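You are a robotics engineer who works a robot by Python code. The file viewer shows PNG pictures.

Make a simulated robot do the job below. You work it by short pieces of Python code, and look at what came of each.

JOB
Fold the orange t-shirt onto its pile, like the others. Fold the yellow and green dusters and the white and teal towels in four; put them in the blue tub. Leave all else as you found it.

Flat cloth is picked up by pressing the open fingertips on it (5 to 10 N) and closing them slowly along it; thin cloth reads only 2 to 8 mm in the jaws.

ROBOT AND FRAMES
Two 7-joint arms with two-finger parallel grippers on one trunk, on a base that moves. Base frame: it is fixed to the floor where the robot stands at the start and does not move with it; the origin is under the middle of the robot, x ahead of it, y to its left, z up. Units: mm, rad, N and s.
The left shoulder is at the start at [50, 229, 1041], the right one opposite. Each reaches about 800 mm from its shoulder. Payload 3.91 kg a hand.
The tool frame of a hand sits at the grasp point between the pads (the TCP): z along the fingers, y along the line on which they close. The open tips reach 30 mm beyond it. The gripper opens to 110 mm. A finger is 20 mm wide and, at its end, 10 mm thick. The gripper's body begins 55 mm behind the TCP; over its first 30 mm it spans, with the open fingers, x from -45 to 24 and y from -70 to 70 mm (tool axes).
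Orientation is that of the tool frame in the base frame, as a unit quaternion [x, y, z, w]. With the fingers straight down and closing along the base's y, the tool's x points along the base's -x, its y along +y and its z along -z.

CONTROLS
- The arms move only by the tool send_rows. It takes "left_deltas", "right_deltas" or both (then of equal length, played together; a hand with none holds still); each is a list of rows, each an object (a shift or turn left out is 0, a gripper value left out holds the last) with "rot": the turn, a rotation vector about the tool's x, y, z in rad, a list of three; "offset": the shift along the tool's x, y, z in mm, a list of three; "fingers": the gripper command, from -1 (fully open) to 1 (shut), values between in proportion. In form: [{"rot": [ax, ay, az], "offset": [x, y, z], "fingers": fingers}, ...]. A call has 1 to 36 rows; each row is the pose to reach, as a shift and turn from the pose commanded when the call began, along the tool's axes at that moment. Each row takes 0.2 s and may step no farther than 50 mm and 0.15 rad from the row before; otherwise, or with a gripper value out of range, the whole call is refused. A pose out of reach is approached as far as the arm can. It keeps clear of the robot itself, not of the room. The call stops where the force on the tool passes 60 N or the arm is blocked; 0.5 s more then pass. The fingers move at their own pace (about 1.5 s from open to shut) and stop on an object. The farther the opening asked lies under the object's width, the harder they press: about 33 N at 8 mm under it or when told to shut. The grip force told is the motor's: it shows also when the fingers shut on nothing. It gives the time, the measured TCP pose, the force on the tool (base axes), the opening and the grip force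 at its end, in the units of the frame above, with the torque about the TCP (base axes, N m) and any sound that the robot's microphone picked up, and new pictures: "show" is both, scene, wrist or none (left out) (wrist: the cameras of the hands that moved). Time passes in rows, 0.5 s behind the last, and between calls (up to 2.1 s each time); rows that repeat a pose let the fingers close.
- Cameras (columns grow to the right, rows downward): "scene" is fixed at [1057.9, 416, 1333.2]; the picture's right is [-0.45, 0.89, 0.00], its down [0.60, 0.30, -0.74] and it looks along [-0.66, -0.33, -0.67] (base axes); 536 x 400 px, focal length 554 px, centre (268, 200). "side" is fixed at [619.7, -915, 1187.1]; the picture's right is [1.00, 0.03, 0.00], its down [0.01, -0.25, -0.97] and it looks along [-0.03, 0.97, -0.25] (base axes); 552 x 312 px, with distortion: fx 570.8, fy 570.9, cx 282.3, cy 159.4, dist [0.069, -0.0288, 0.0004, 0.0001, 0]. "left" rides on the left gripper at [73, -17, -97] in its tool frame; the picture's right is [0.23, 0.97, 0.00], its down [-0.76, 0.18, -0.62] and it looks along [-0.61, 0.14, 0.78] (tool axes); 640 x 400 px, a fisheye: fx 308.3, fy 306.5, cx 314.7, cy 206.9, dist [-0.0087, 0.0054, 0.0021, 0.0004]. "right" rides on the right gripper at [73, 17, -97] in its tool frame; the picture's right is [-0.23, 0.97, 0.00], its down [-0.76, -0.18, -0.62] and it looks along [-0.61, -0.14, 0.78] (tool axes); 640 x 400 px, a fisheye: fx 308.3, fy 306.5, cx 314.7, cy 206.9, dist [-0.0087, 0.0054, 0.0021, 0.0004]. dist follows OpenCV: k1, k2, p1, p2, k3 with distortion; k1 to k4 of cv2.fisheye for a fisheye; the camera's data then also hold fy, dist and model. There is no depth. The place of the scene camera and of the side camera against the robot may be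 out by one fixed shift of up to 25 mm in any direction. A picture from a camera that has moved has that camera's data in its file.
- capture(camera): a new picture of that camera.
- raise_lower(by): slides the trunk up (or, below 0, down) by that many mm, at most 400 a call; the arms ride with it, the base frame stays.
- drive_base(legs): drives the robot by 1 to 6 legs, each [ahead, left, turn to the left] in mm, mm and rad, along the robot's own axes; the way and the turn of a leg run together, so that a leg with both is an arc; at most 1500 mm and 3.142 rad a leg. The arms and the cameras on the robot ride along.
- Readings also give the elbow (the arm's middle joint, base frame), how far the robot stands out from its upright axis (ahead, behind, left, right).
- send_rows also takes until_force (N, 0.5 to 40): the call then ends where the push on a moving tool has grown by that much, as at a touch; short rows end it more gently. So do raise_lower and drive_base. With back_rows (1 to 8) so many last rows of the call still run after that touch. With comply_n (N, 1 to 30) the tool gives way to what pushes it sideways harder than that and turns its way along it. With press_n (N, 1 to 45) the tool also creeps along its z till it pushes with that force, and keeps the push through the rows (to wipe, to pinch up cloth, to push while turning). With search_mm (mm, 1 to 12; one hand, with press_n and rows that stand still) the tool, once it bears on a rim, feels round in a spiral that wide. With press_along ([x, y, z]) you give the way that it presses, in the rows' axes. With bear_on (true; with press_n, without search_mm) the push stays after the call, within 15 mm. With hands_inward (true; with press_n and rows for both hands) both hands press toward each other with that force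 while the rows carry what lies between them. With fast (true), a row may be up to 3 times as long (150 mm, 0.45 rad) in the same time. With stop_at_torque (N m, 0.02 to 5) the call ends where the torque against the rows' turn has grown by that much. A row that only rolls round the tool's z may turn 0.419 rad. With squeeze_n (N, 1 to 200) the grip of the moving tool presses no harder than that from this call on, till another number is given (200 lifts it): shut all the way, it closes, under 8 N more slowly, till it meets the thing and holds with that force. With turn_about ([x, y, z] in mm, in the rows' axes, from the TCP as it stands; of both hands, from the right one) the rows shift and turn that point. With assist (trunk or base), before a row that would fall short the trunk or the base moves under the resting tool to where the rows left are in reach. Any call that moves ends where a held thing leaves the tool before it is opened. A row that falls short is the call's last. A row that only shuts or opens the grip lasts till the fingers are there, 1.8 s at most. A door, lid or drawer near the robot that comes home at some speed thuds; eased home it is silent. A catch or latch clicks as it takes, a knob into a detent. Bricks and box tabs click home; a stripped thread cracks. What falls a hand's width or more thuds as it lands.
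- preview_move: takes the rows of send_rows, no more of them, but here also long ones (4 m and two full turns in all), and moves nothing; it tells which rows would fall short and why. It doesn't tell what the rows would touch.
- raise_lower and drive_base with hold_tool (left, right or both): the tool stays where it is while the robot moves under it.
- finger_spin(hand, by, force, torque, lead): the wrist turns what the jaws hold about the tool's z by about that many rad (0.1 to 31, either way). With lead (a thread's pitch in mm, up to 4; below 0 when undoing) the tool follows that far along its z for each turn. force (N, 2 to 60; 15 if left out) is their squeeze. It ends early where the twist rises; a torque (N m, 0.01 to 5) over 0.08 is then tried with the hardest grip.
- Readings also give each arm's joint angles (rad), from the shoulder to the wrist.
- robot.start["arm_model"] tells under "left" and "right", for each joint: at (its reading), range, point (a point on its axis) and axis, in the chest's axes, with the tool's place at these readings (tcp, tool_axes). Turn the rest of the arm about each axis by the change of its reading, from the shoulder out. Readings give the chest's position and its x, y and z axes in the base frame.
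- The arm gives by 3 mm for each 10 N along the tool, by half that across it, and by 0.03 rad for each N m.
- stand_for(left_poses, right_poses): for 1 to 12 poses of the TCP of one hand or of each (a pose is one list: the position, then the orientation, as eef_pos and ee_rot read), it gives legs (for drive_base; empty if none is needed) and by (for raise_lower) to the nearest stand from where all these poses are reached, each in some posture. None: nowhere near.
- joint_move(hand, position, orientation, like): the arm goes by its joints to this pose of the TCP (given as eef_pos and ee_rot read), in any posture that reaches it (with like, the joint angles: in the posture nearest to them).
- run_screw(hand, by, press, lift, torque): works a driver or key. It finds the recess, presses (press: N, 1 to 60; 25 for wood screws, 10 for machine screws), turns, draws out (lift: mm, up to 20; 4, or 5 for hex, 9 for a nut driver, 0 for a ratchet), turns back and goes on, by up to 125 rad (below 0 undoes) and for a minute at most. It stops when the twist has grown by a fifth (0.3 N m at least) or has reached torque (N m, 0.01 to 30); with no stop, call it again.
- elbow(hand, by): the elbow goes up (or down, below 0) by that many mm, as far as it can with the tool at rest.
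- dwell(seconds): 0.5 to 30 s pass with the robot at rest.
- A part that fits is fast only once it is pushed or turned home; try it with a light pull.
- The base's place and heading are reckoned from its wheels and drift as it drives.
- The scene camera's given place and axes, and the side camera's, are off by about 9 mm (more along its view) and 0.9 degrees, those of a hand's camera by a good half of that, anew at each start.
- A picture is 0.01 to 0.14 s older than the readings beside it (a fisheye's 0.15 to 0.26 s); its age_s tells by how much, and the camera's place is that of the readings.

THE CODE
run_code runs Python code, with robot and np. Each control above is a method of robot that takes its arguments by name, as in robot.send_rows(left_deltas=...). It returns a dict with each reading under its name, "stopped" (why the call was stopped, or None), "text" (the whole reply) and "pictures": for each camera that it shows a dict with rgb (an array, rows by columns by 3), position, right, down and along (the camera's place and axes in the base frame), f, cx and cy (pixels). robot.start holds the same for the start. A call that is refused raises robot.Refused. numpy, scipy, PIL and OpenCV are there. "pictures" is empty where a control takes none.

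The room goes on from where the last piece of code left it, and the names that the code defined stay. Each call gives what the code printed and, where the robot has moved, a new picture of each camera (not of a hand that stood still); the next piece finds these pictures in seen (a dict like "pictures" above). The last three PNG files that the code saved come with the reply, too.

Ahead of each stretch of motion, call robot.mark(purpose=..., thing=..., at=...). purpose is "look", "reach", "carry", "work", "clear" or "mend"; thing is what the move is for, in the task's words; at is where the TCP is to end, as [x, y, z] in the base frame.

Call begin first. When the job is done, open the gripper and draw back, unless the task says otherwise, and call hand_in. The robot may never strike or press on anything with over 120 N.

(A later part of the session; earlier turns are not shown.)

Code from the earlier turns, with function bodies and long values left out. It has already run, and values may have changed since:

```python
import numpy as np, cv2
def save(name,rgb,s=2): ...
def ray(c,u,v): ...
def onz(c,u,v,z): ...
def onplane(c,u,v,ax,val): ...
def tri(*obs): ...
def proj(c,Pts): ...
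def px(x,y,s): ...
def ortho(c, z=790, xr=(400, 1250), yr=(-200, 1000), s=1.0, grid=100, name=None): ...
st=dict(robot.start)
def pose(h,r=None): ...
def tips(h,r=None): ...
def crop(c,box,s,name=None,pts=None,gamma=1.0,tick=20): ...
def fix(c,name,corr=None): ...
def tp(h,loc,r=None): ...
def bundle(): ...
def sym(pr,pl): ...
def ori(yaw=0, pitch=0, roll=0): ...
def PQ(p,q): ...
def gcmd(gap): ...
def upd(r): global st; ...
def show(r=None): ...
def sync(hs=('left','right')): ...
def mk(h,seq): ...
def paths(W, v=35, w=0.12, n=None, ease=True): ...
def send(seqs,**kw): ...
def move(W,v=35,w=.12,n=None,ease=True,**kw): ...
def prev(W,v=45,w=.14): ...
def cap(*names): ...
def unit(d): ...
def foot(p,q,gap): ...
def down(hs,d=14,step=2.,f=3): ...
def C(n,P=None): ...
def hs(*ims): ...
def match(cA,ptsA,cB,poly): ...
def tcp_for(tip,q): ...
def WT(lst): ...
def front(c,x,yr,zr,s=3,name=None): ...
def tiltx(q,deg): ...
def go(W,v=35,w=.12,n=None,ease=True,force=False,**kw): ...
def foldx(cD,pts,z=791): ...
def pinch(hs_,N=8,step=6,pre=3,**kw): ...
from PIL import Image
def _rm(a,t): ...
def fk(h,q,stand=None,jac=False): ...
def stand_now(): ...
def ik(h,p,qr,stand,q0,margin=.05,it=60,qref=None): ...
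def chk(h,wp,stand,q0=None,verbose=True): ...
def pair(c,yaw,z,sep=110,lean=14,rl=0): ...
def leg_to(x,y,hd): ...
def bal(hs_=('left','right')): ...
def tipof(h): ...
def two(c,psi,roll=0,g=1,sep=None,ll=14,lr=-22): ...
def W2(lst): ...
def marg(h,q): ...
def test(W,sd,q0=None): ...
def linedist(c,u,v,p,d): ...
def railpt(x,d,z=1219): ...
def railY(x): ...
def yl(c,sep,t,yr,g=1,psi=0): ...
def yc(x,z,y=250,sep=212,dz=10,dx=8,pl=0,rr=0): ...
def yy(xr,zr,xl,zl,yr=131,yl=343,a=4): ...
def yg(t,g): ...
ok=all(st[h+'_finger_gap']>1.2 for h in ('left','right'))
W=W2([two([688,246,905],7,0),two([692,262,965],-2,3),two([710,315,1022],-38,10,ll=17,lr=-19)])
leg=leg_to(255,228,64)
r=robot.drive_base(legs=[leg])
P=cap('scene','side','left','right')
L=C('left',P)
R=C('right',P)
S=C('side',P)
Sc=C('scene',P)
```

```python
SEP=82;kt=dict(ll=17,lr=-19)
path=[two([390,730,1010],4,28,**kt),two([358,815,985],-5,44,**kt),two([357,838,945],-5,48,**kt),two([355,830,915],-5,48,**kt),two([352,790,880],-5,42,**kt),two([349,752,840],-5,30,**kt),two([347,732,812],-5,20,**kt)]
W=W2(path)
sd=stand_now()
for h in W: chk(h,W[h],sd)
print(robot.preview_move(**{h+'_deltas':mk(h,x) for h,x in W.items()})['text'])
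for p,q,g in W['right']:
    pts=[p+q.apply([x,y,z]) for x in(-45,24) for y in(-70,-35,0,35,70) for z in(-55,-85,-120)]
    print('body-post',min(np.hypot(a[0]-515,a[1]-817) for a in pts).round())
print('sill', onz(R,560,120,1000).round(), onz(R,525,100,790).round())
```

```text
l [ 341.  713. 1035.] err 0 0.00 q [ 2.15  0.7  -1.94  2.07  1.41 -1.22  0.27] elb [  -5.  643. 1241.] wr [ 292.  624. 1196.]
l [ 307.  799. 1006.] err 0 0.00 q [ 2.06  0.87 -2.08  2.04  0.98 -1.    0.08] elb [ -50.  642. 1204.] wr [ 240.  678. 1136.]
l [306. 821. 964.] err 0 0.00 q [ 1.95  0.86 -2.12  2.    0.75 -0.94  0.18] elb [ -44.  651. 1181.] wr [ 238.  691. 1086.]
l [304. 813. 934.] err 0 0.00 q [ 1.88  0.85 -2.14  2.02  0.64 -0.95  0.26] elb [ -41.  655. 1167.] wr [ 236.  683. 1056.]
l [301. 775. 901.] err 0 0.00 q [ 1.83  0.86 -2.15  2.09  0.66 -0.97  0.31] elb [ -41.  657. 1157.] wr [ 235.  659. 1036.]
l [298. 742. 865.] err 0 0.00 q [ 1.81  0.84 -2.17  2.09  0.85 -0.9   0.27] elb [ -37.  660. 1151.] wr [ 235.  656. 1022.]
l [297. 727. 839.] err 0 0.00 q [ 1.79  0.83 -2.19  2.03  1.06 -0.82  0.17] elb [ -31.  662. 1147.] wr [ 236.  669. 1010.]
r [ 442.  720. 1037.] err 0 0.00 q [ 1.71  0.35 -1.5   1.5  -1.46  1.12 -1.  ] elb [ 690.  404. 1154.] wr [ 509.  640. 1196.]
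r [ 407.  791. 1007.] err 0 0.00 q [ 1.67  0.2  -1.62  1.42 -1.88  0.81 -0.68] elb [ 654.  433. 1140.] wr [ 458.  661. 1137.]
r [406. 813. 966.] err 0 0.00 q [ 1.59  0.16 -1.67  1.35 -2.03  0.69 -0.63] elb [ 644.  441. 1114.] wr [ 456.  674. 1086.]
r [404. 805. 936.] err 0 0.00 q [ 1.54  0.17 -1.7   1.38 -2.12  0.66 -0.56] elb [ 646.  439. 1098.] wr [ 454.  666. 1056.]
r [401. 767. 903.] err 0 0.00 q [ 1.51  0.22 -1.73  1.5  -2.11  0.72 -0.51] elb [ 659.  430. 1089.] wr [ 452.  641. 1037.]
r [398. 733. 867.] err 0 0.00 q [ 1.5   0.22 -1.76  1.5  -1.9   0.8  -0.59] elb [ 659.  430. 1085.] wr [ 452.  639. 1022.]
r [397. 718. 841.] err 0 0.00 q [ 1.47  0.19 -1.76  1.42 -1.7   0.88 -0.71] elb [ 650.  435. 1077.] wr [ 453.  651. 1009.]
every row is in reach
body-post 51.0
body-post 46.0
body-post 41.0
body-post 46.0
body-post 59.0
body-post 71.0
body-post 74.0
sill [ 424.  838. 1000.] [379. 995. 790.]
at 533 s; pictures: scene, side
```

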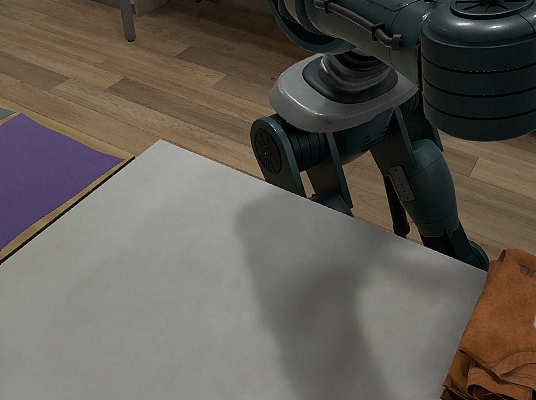

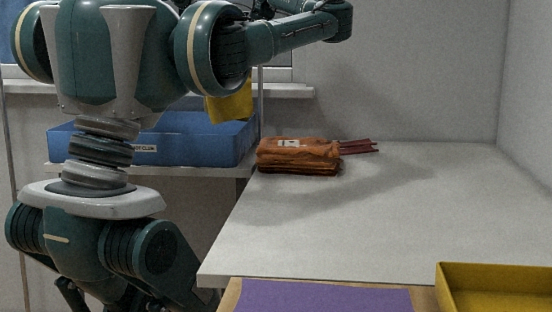

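```python
robot.mark(purpose='carry',thing='yellow duster',at=[356,817,965])
r=go(W2(path[:3]),v=28,w=.11);show()
P=cap('scene','side','left','right')
L=C('left',P);R=C('right',P);S=C('side',P)
Image.fromarray(np.hstack([P['left']['rgb'],P['right']['rgb']])).resize((1920,600),Image.BICUBIC).save('c.png')
```

```text
t 535.6 stopped: None
left [305.5 821.3 964. ] F [3.5, 0.0, -1.1] gap 2.2 gf 33.3 elb [ -44.  651. 1180.] q [ 1.94  0.86 -2.12  2.    0.75 -0.94  0.18]
right [404.9 813.  966.2] F [-0.6, -0.4, 0.8] gap 2.2 gf 33.3 elb [ 643.  441. 1110.] q [ 1.57  0.16 -1.65  1.35 -2.02  0.7  -0.66]
at 536 s; pictures: scene, right, left, side, c.png
```

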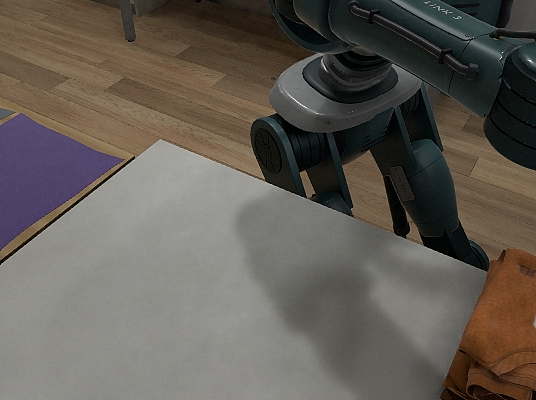

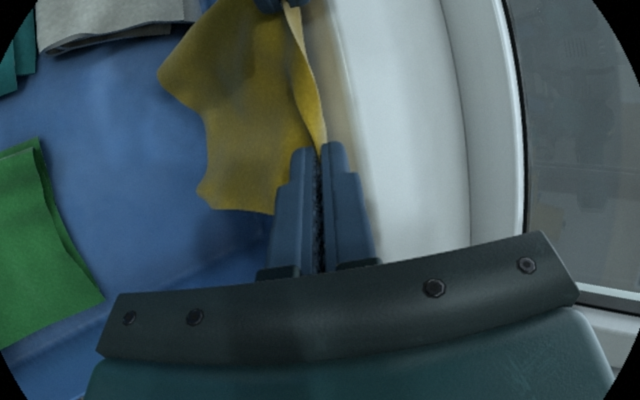

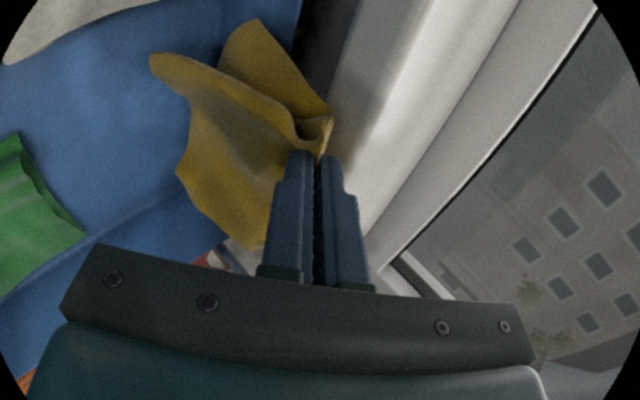

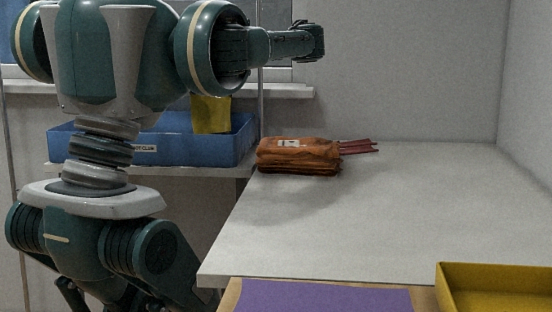

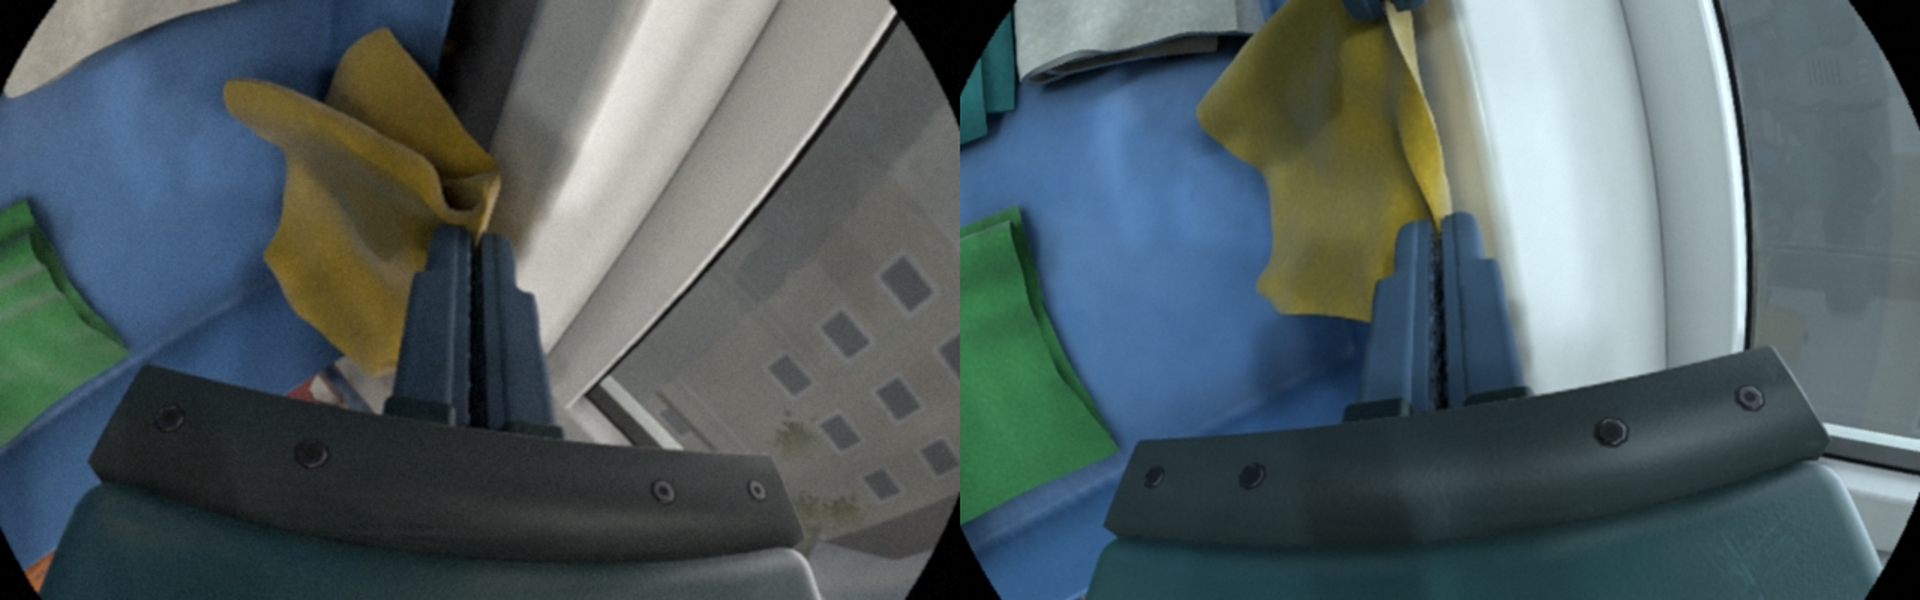

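```python
print('near tube',tri((L,152,60),(R,158,76)))
print('near hem',tri((L,177,172),(R,197,190)))
print('far tube',onplane(L,255,20,0,300).round(),onplane(L,255,20,0,290).round())
print(tipof('left'),tipof('right'))
for uv in[(193,133),(231,133)]:print(onplane(S,*uv,1,830).round())
a=crop(L,(130,0,370,270),4,gamma=.7);b=crop(R,(130,0,390,240),4,gamma=.7)
Image.fromarray(hs(a,b)).save('a.png')
```

```text
near tube (array([310.9, 817.9, 812.5]), [0.6, 0.6])
near hem (array([406.1, 808.7, 834.9]), [0.1, 0.1])
far tube [300. 894. 826.] [290. 881. 844.]
[316.16468866 841.76242601 944.82831417] [396.78872328 834.73475731 947.17876149]
[303. 830. 810.]
[423. 830. 810.]
at 536 s; pictures: none, as the robot has not moved
```

```python
robot.mark(purpose='carry',thing='yellow duster',at=[353,765,918])
pts=[two([357.5,846,941],-5,49,**kt),two([358,856,933],-5,50,**kt),two([359,861,926],-5,50,**kt),two([359,861,923],-5,50,**kt),
     two([356,826,912],-5,50,**kt),two([354,797,902],-5,49,**kt),two([353,785,895],-5,48,**kt)]
W=W2(pts)
t=robot.preview_move(**{h+'_deltas':mk(h,x) for h,x in W.items()})['text'];print(t)
if 'every row' in t: r=send(W)
show()
P=cap('scene','side','left','right')
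L=C('left',P);R=C('right',P);S=C('side',P)
a=crop(L,(130,0,400,290),3.5,gamma=.7);b=crop(R,(130,0,400,260),3.5,gamma=.7)
Image.fromarray(hs(a,b)).save('a.png')
```

```text
every row is in reach
t 537.5 stopped: None
left [301.5 768.1 913.6] F [3.2, 0.2, -1.0] gap 2.2 gf 33.4 elb [ -42.  658. 1152.] q [ 1.82  0.86 -2.13  2.16  0.52 -1.07  0.37]
right [401.  759.7 916.2] F [-0.5, -0.5, 0.9] gap 2.2 gf 33.1 elb [ 671.  420. 1077.] q [ 1.47  0.27 -1.68  1.6  -2.32  0.74 -0.41]
at 537 s; pictures: scene, right, left, side, a.png
```

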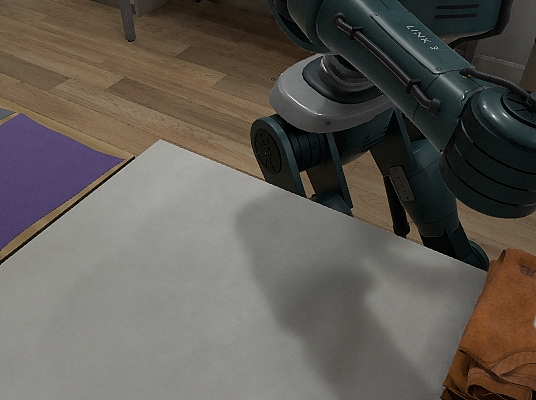

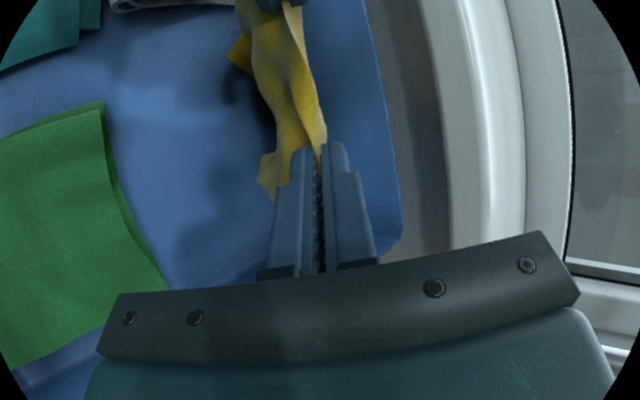

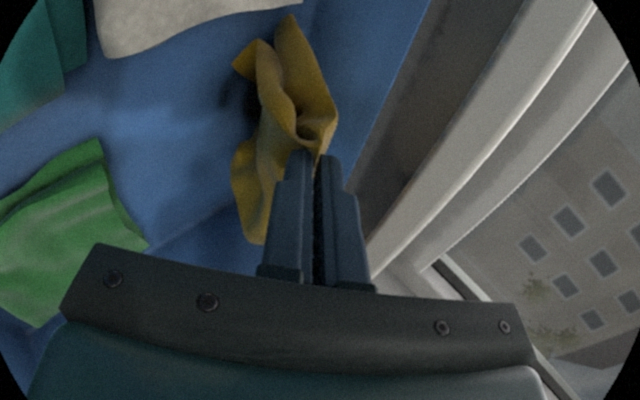

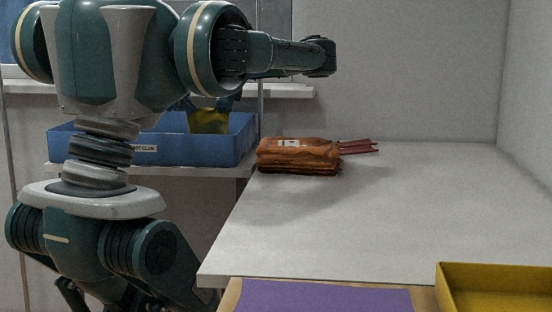

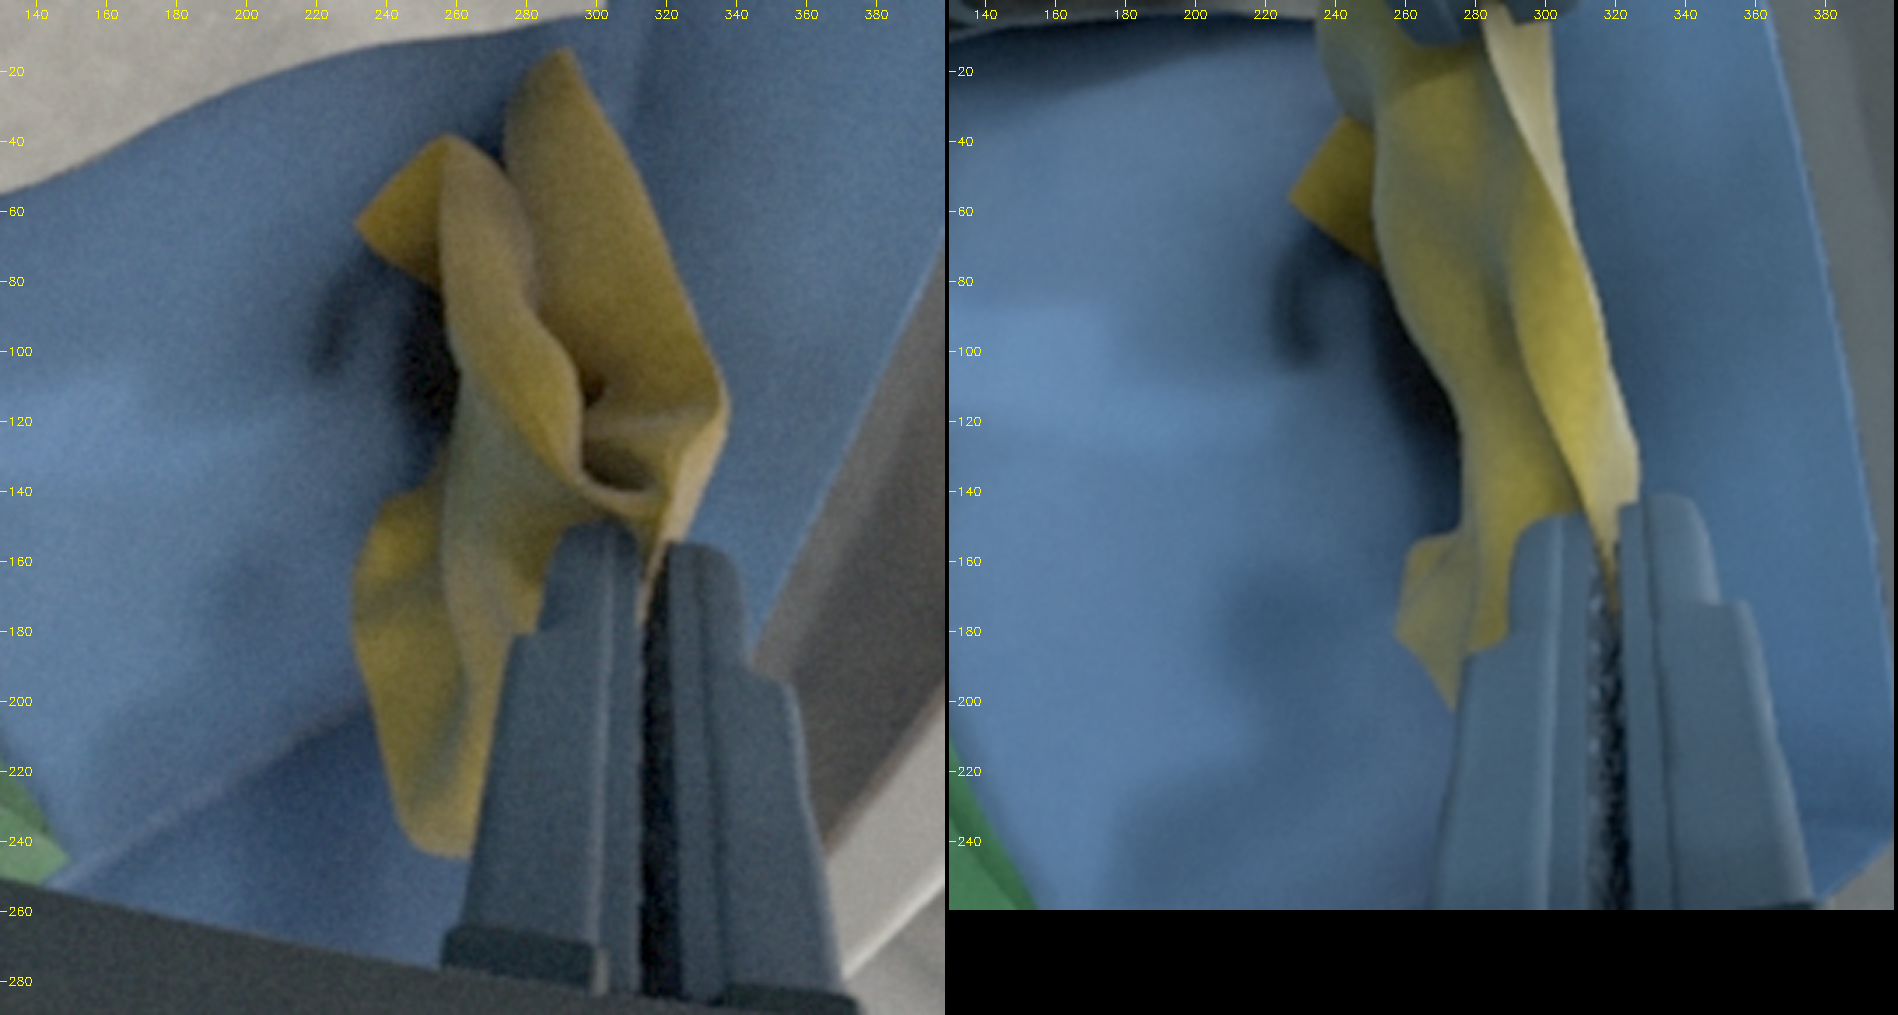

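```python
print('end',tri((L,232,63),(R,227,56)))
print('kink',tri((L,256,39),(R,243,33)))
print('far',onz(L,292,13,790).round())
print('hem bulge',tri((L,231,170),(R,261,155)),tri((L,245,240),(R,257,181)))
for uv in[(257,181),(261,155),(276,150),(274,203)]:print(onz(R,*uv,790).round(),onz(R,*uv,820).round())
print(tipof('left'),tipof('right'))
```

```text
end (array([313.7, 811.3, 794.1]), [0.9, 0.9])
kink (array([298.3, 828.2, 798.3]), [1.5, 1.5])
far [290. 863. 790.]
hem bulge (array([392.8, 793.3, 819.8]), [4.3, 4.3]) (array([394.7, 761.4, 871.5]), [1.1, 1.1])
[417. 805. 790.] [409. 788. 820.]
[399. 816. 790.] [393. 798. 820.]
[400. 832. 790.] [394. 812. 820.]
[441. 813. 790.] [430. 795. 820.]
[312.1357736  788.59791958 894.45017982] [393.03529635 781.55763538 897.25779128]
at 537 s; pictures: none, as the robot has not moved
```

```python
robot.mark(purpose='carry',thing='yellow duster',at=[350,725,928])
r=go(W2([two([352,768,908],-5,48,**kt),two([350,745,908],-5,48,**kt)]),v=16);show()
P=cap('scene','side','left','right')
L=C('left',P);R=C('right',P);S=C('side',P)
a=crop(L,(130,0,400,290),3.5,gamma=.7);b=crop(R,(130,0,400,260),3.5,gamma=.7)
Image.fromarray(hs(a,b)).save('a.png')
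```

```text
t 538.8 stopped: None
left [298.4 728.5 927.3] F [3.1, 0.3, -1.1] gap 2.2 gf 32.5 elb [ -42.  656. 1160.] q [ 1.85  0.86 -2.13  2.3   0.53 -1.19  0.43]
right [397.9 720.  929.4] F [-0.4, -0.5, 0.9] gap 2.2 gf 32.9 elb [ 690.  405. 1080.] q [ 1.47  0.35 -1.66  1.79 -2.38  0.84 -0.32]
at 539 s; pictures: scene, right, left, side, a.png
```

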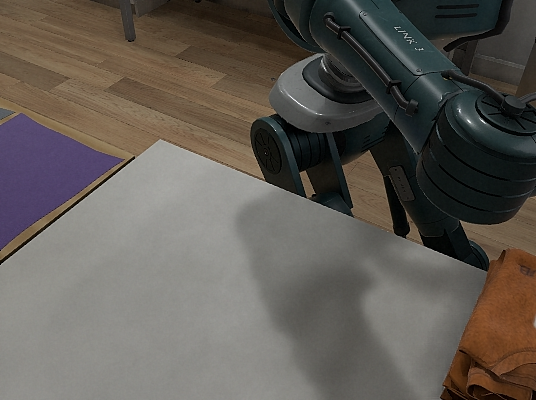

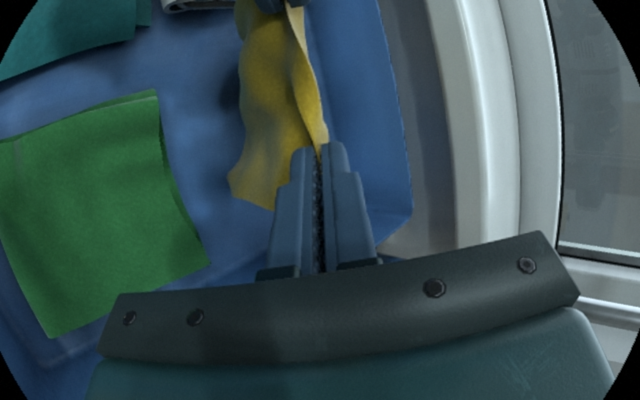

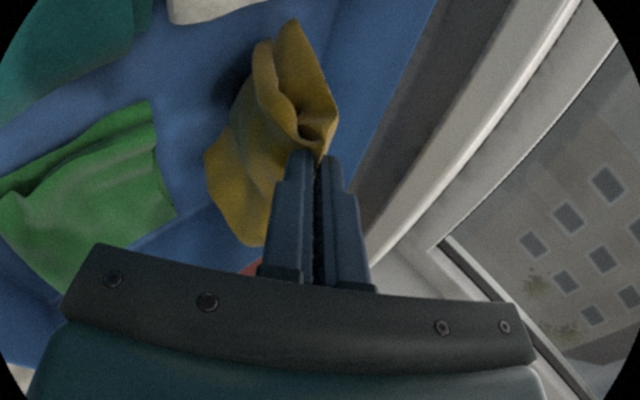

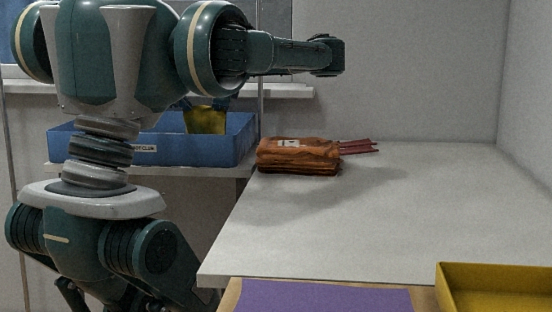

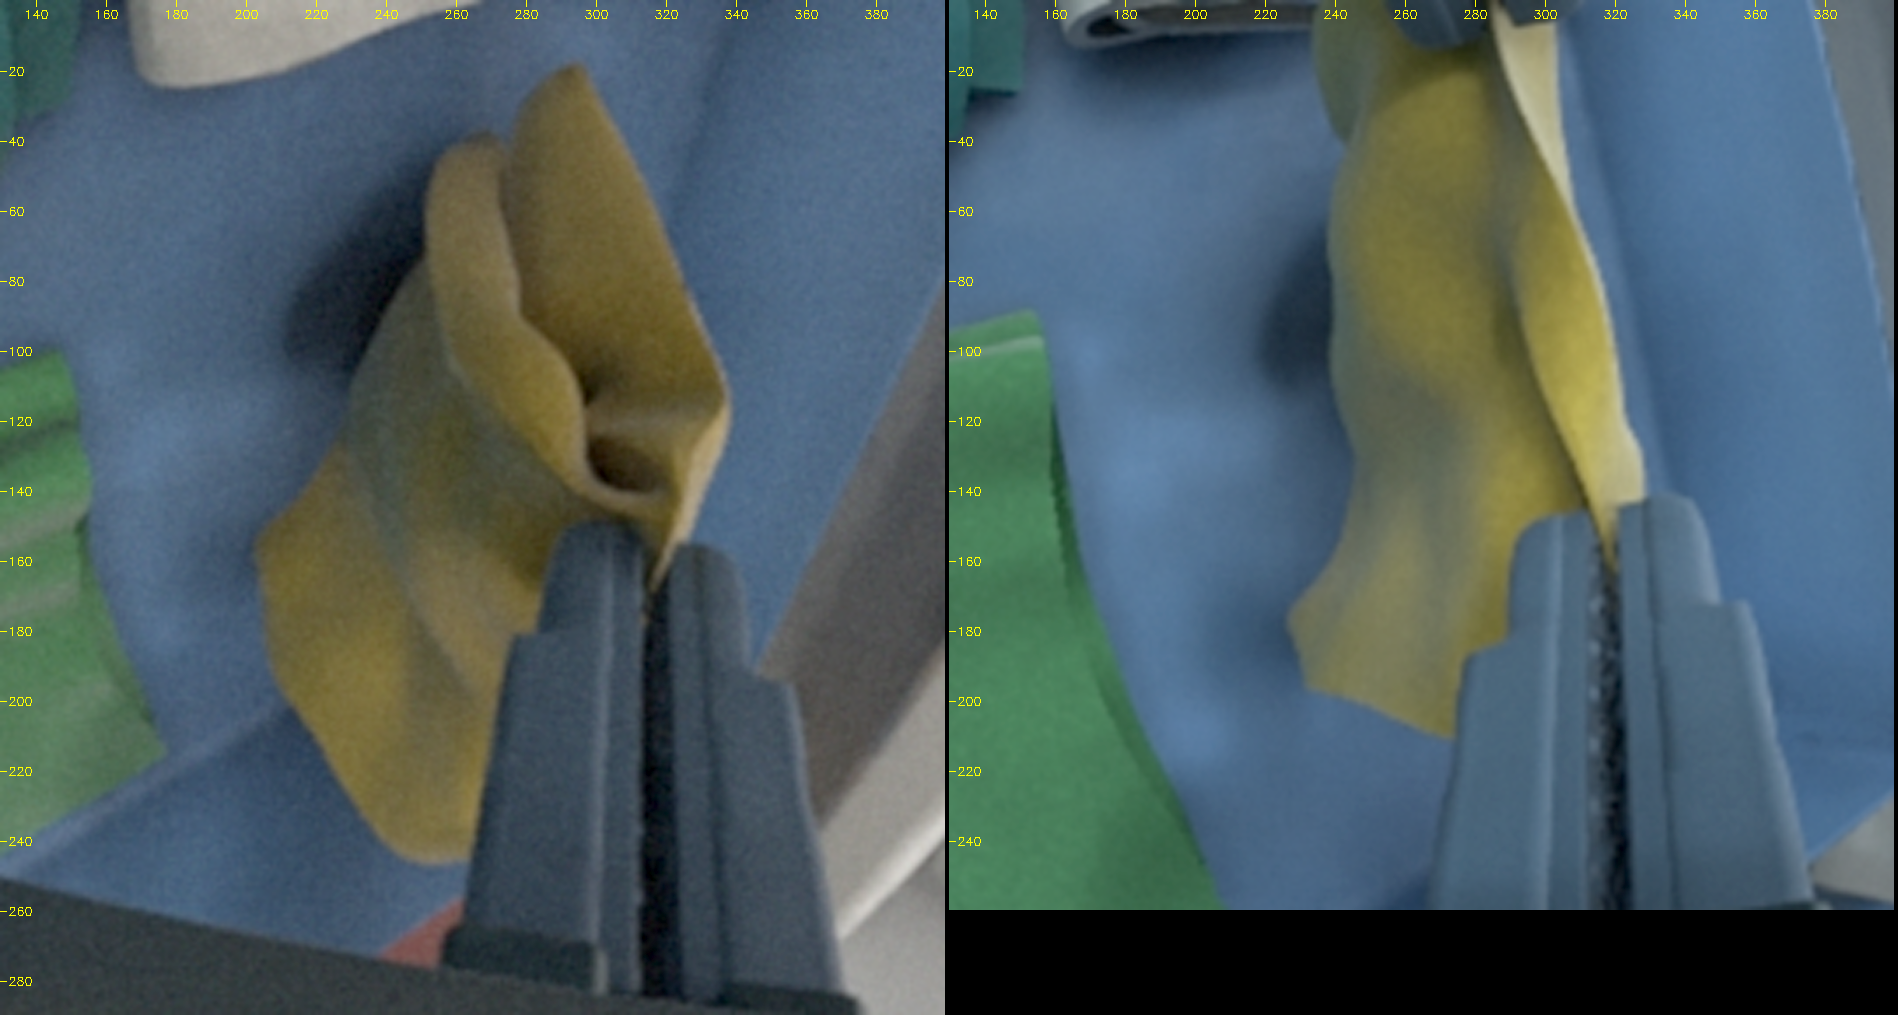

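```python
print('near hem corner',tri((L,203,157),(R,227,177)))
print('tube end',onz(L,268,38,792).round(),'far',onz(L,294,18,792).round())
print('green FL',tri((L,150,101),(R,155,90)),'FR',tri((L,177,215),(R,209,263)),'NR',tri((L,66,312),(R,50,338)))
Image.fromarray(hs(ortho(L,797,(250,520),(500,800),3,20),ortho(R,797,(250,520),(500,800),3,20))).save('a.png')
Image.fromarray(hs(crop(L,(0,80,220,330),4,gamma=.7),crop(R,(0,70,230,350),3.6,gamma=.7))).save('b.png')
```

```text
near hem corner (array([402.1, 744.1, 795.7]), [0.8, 0.8])
tube end [311. 813. 792.] far [299. 837. 792.]
green FL (array([319.1, 713. , 797.4]), [0.4, 0.4]) FR (array([456.9, 701.3, 797.2]), [0.1, 0.1]) NR (array([426.4, 569.6, 828.9]), [3.8, 3.8])
at 539 s; pictures: a.png, b.png
```

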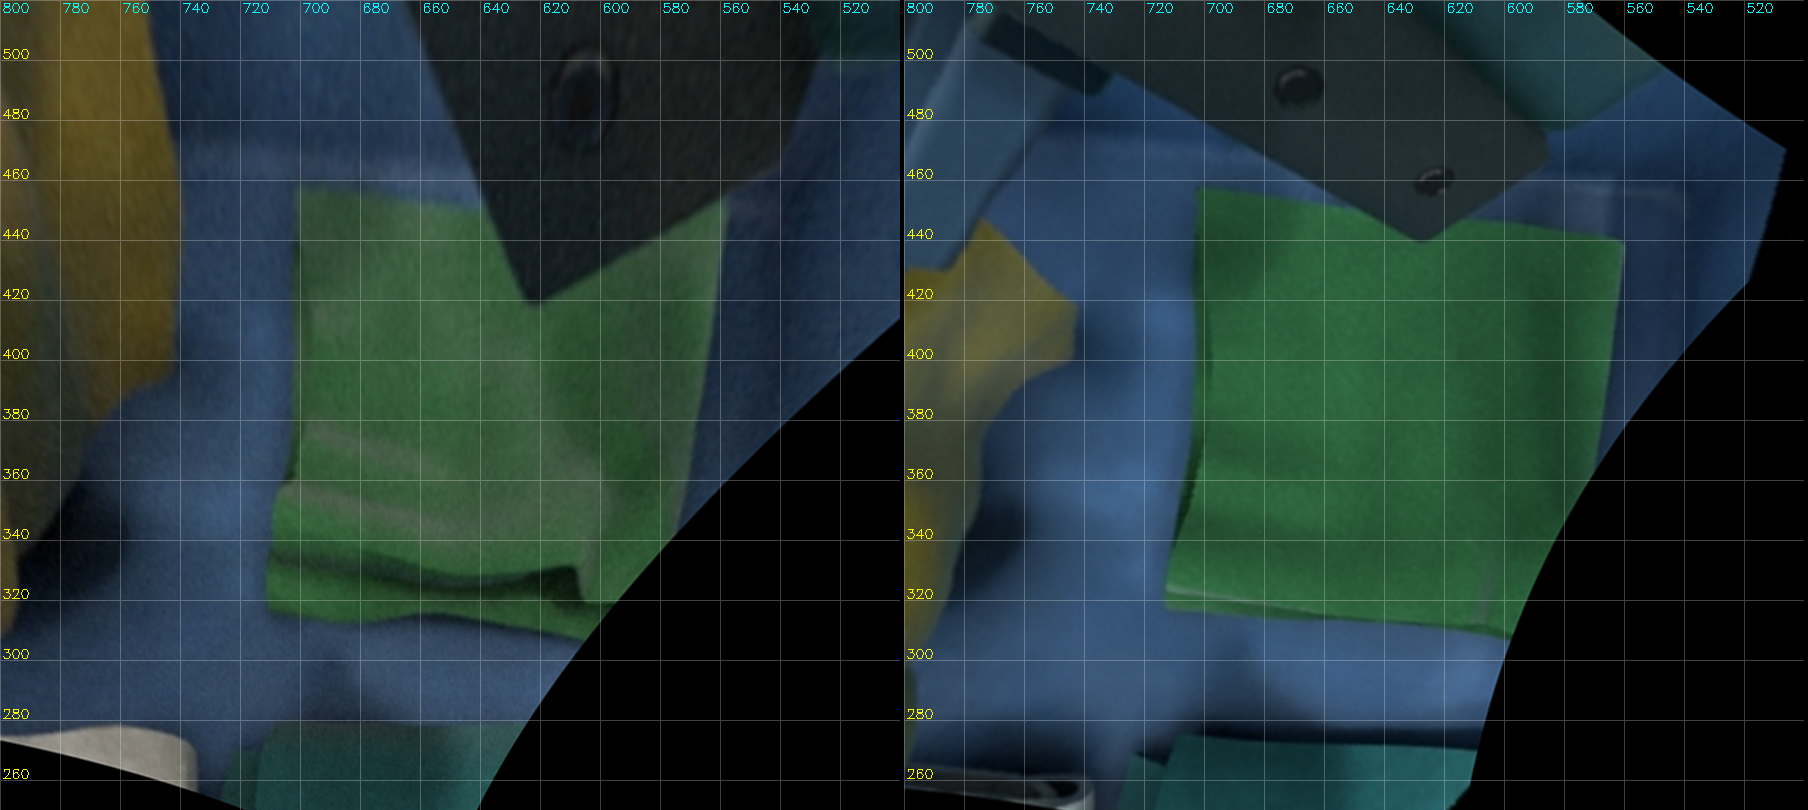

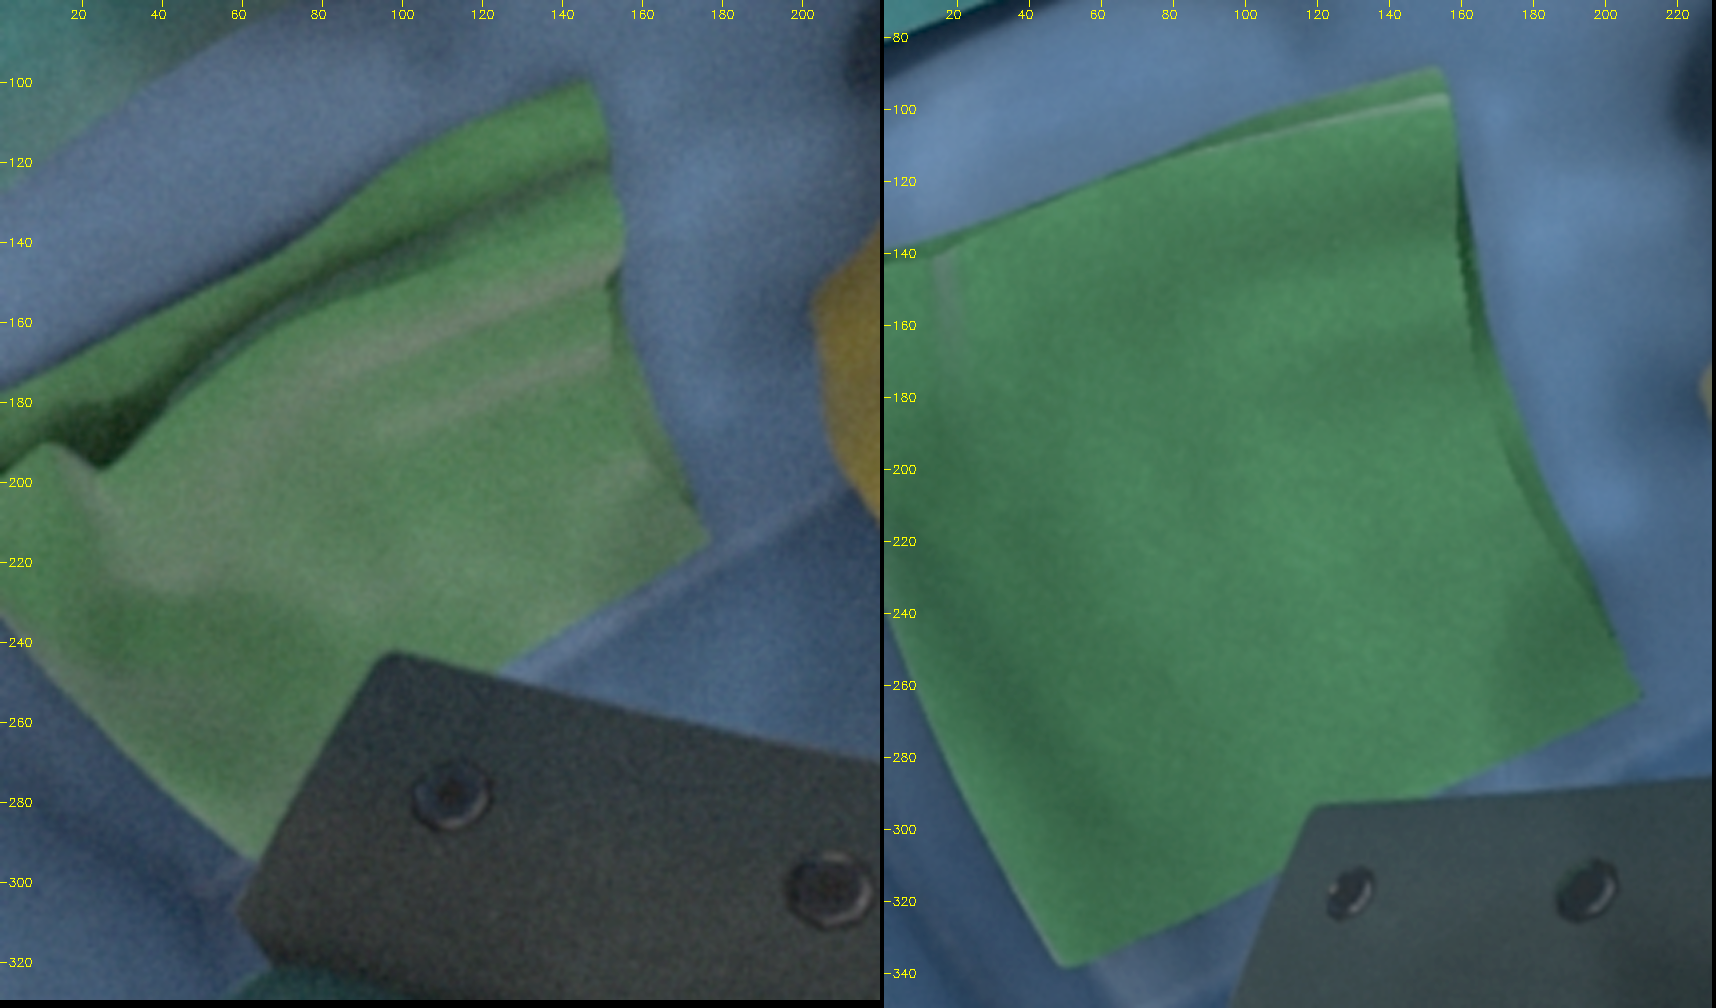

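```python
robot.mark(purpose='carry',thing='yellow duster',at=[362,650,898])
r=go(W2([two([354,722,897],-5,46,**kt),two([359,694,886],-6,39,**kt),two([364,663,873],-7,30,**kt)]),v=22,w=.13);show()
P=cap('scene','side','left','right')
L=C('left',P);R=C('right',P);S=C('side',P)
a=crop(L,(150,0,440,290),3.2,gamma=.7);b=crop(R,(170,0,440,280),3.2,gamma=.7)
Image.fromarray(hs(a,b)).save('a.png')
```

```text
t 540.3 stopped: None
left [313.2 655.  898.5] F [2.6, 0.5, -0.9] gap 2.2 gf 33.7 elb [ -20.  665. 1156.] q [ 1.81  0.79 -2.05  2.35  0.83 -1.15  0.45]
right [411.8 643.  899.6] F [-0.1, -0.5, 0.9] gap 2.2 gf 32.9 elb [ 713.  383. 1090.] q [ 1.51  0.45 -1.68  1.95 -2.07  0.96 -0.33]
at 540 s; pictures: scene, right, left, side, a.png
```

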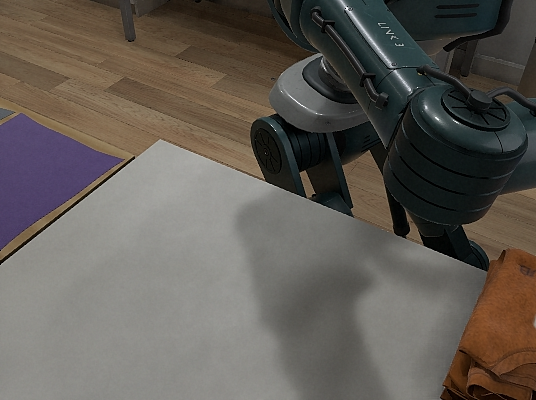

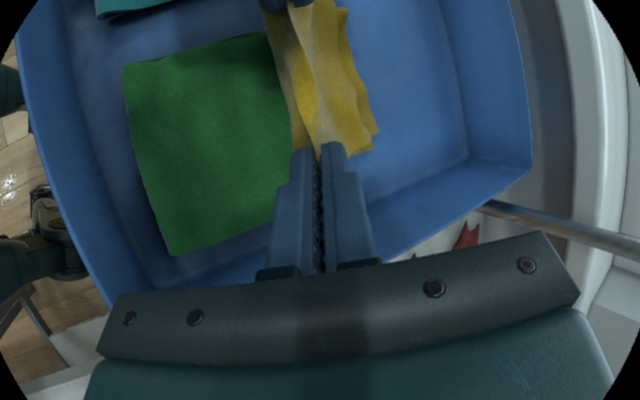

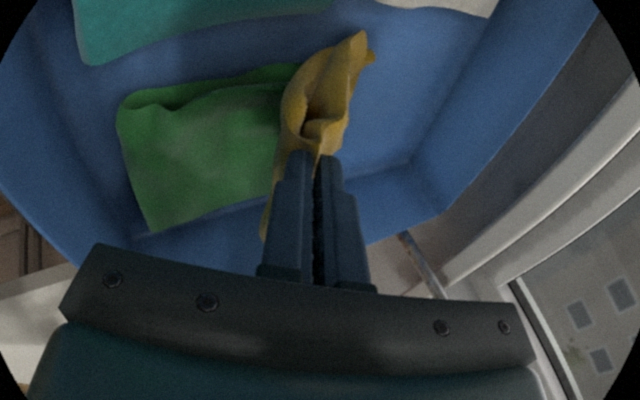

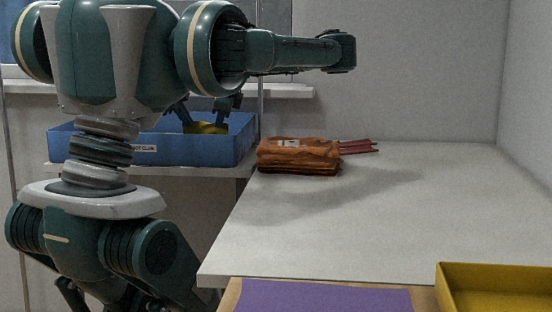

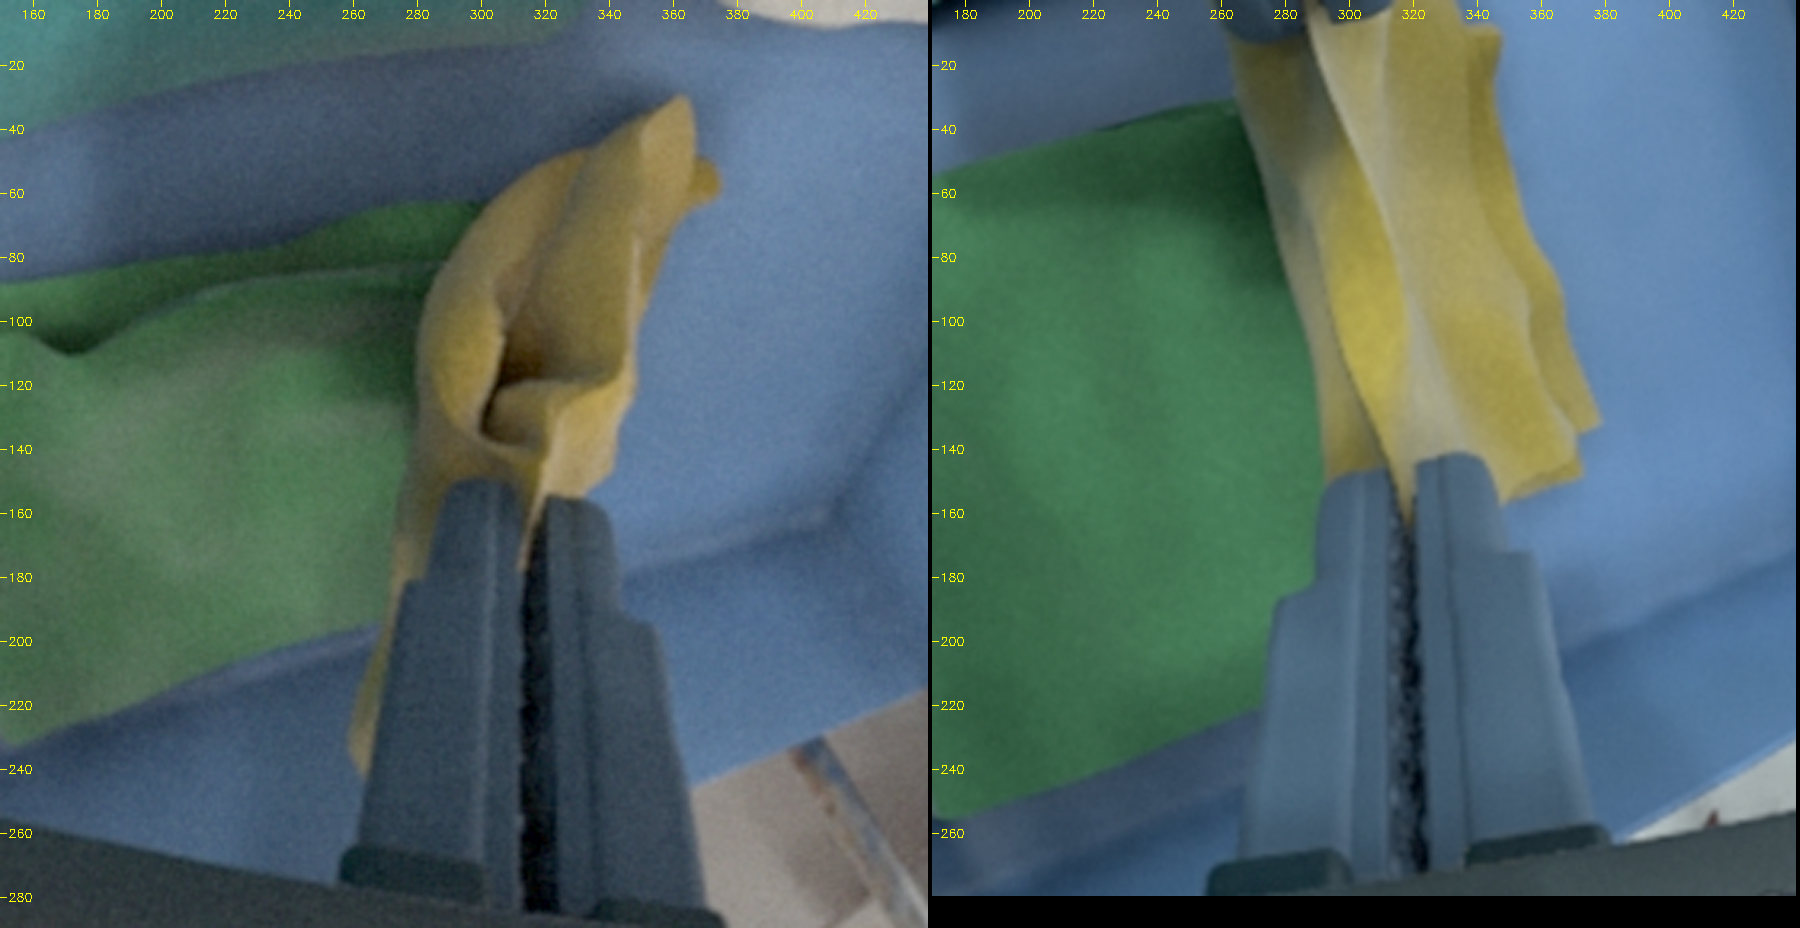

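```python
print(onz(R,378,133,792).round(),onz(R,373,147,792).round(),onz(L,374,57,792).round(),onplane(L,260,235,0,430).round(),onplane(L,260,235,0,420).round())
robot.mark(purpose='carry',thing='yellow duster',at=[366,592,858])
r=go(W2([two([366,628,873],-7,22,**kt),two([366,607,853],-7,16,**kt),two([365,596,830],-7,12,**kt)]),v=16,w=.1);show()
P=cap('scene','side','left','right')
L=C('left',P);R=C('right',P);S=C('side',P)
a=crop(L,(240,0,520,290),3.2,gamma=.7);b=crop(R,(240,0,540,280),3.2,gamma=.7)
Image.fromarray(hs(a,b)).save('a.png')
Image.fromarray(hs(ortho(L,802,(250,520),(520,800),3,20),ortho(R,802,(250,520),(520,800),3,20))).save('b.png')
```

```text
[422. 753. 792.] [432. 744. 792.] [322. 760. 792.] [430. 648. 847.] [420. 647. 852.]
t 542.2 stopped: None
left [315.1 596.7 858.1] F [2.6, 0.2, -0.8] gap 2.2 gf 32.9 elb [  -7.  671. 1138.] q [ 1.71  0.75 -2.03  2.33  1.06 -1.04  0.44]
right [413.5 584.  860.1] F [-0.3, -0.4, 0.6] gap 2.2 gf 33.0 elb [ 719.  374. 1078.] q [ 1.46  0.49 -1.7   1.96 -1.8   1.05 -0.41]
at 542 s; pictures: scene, right, left, side, a.png, b.png
```

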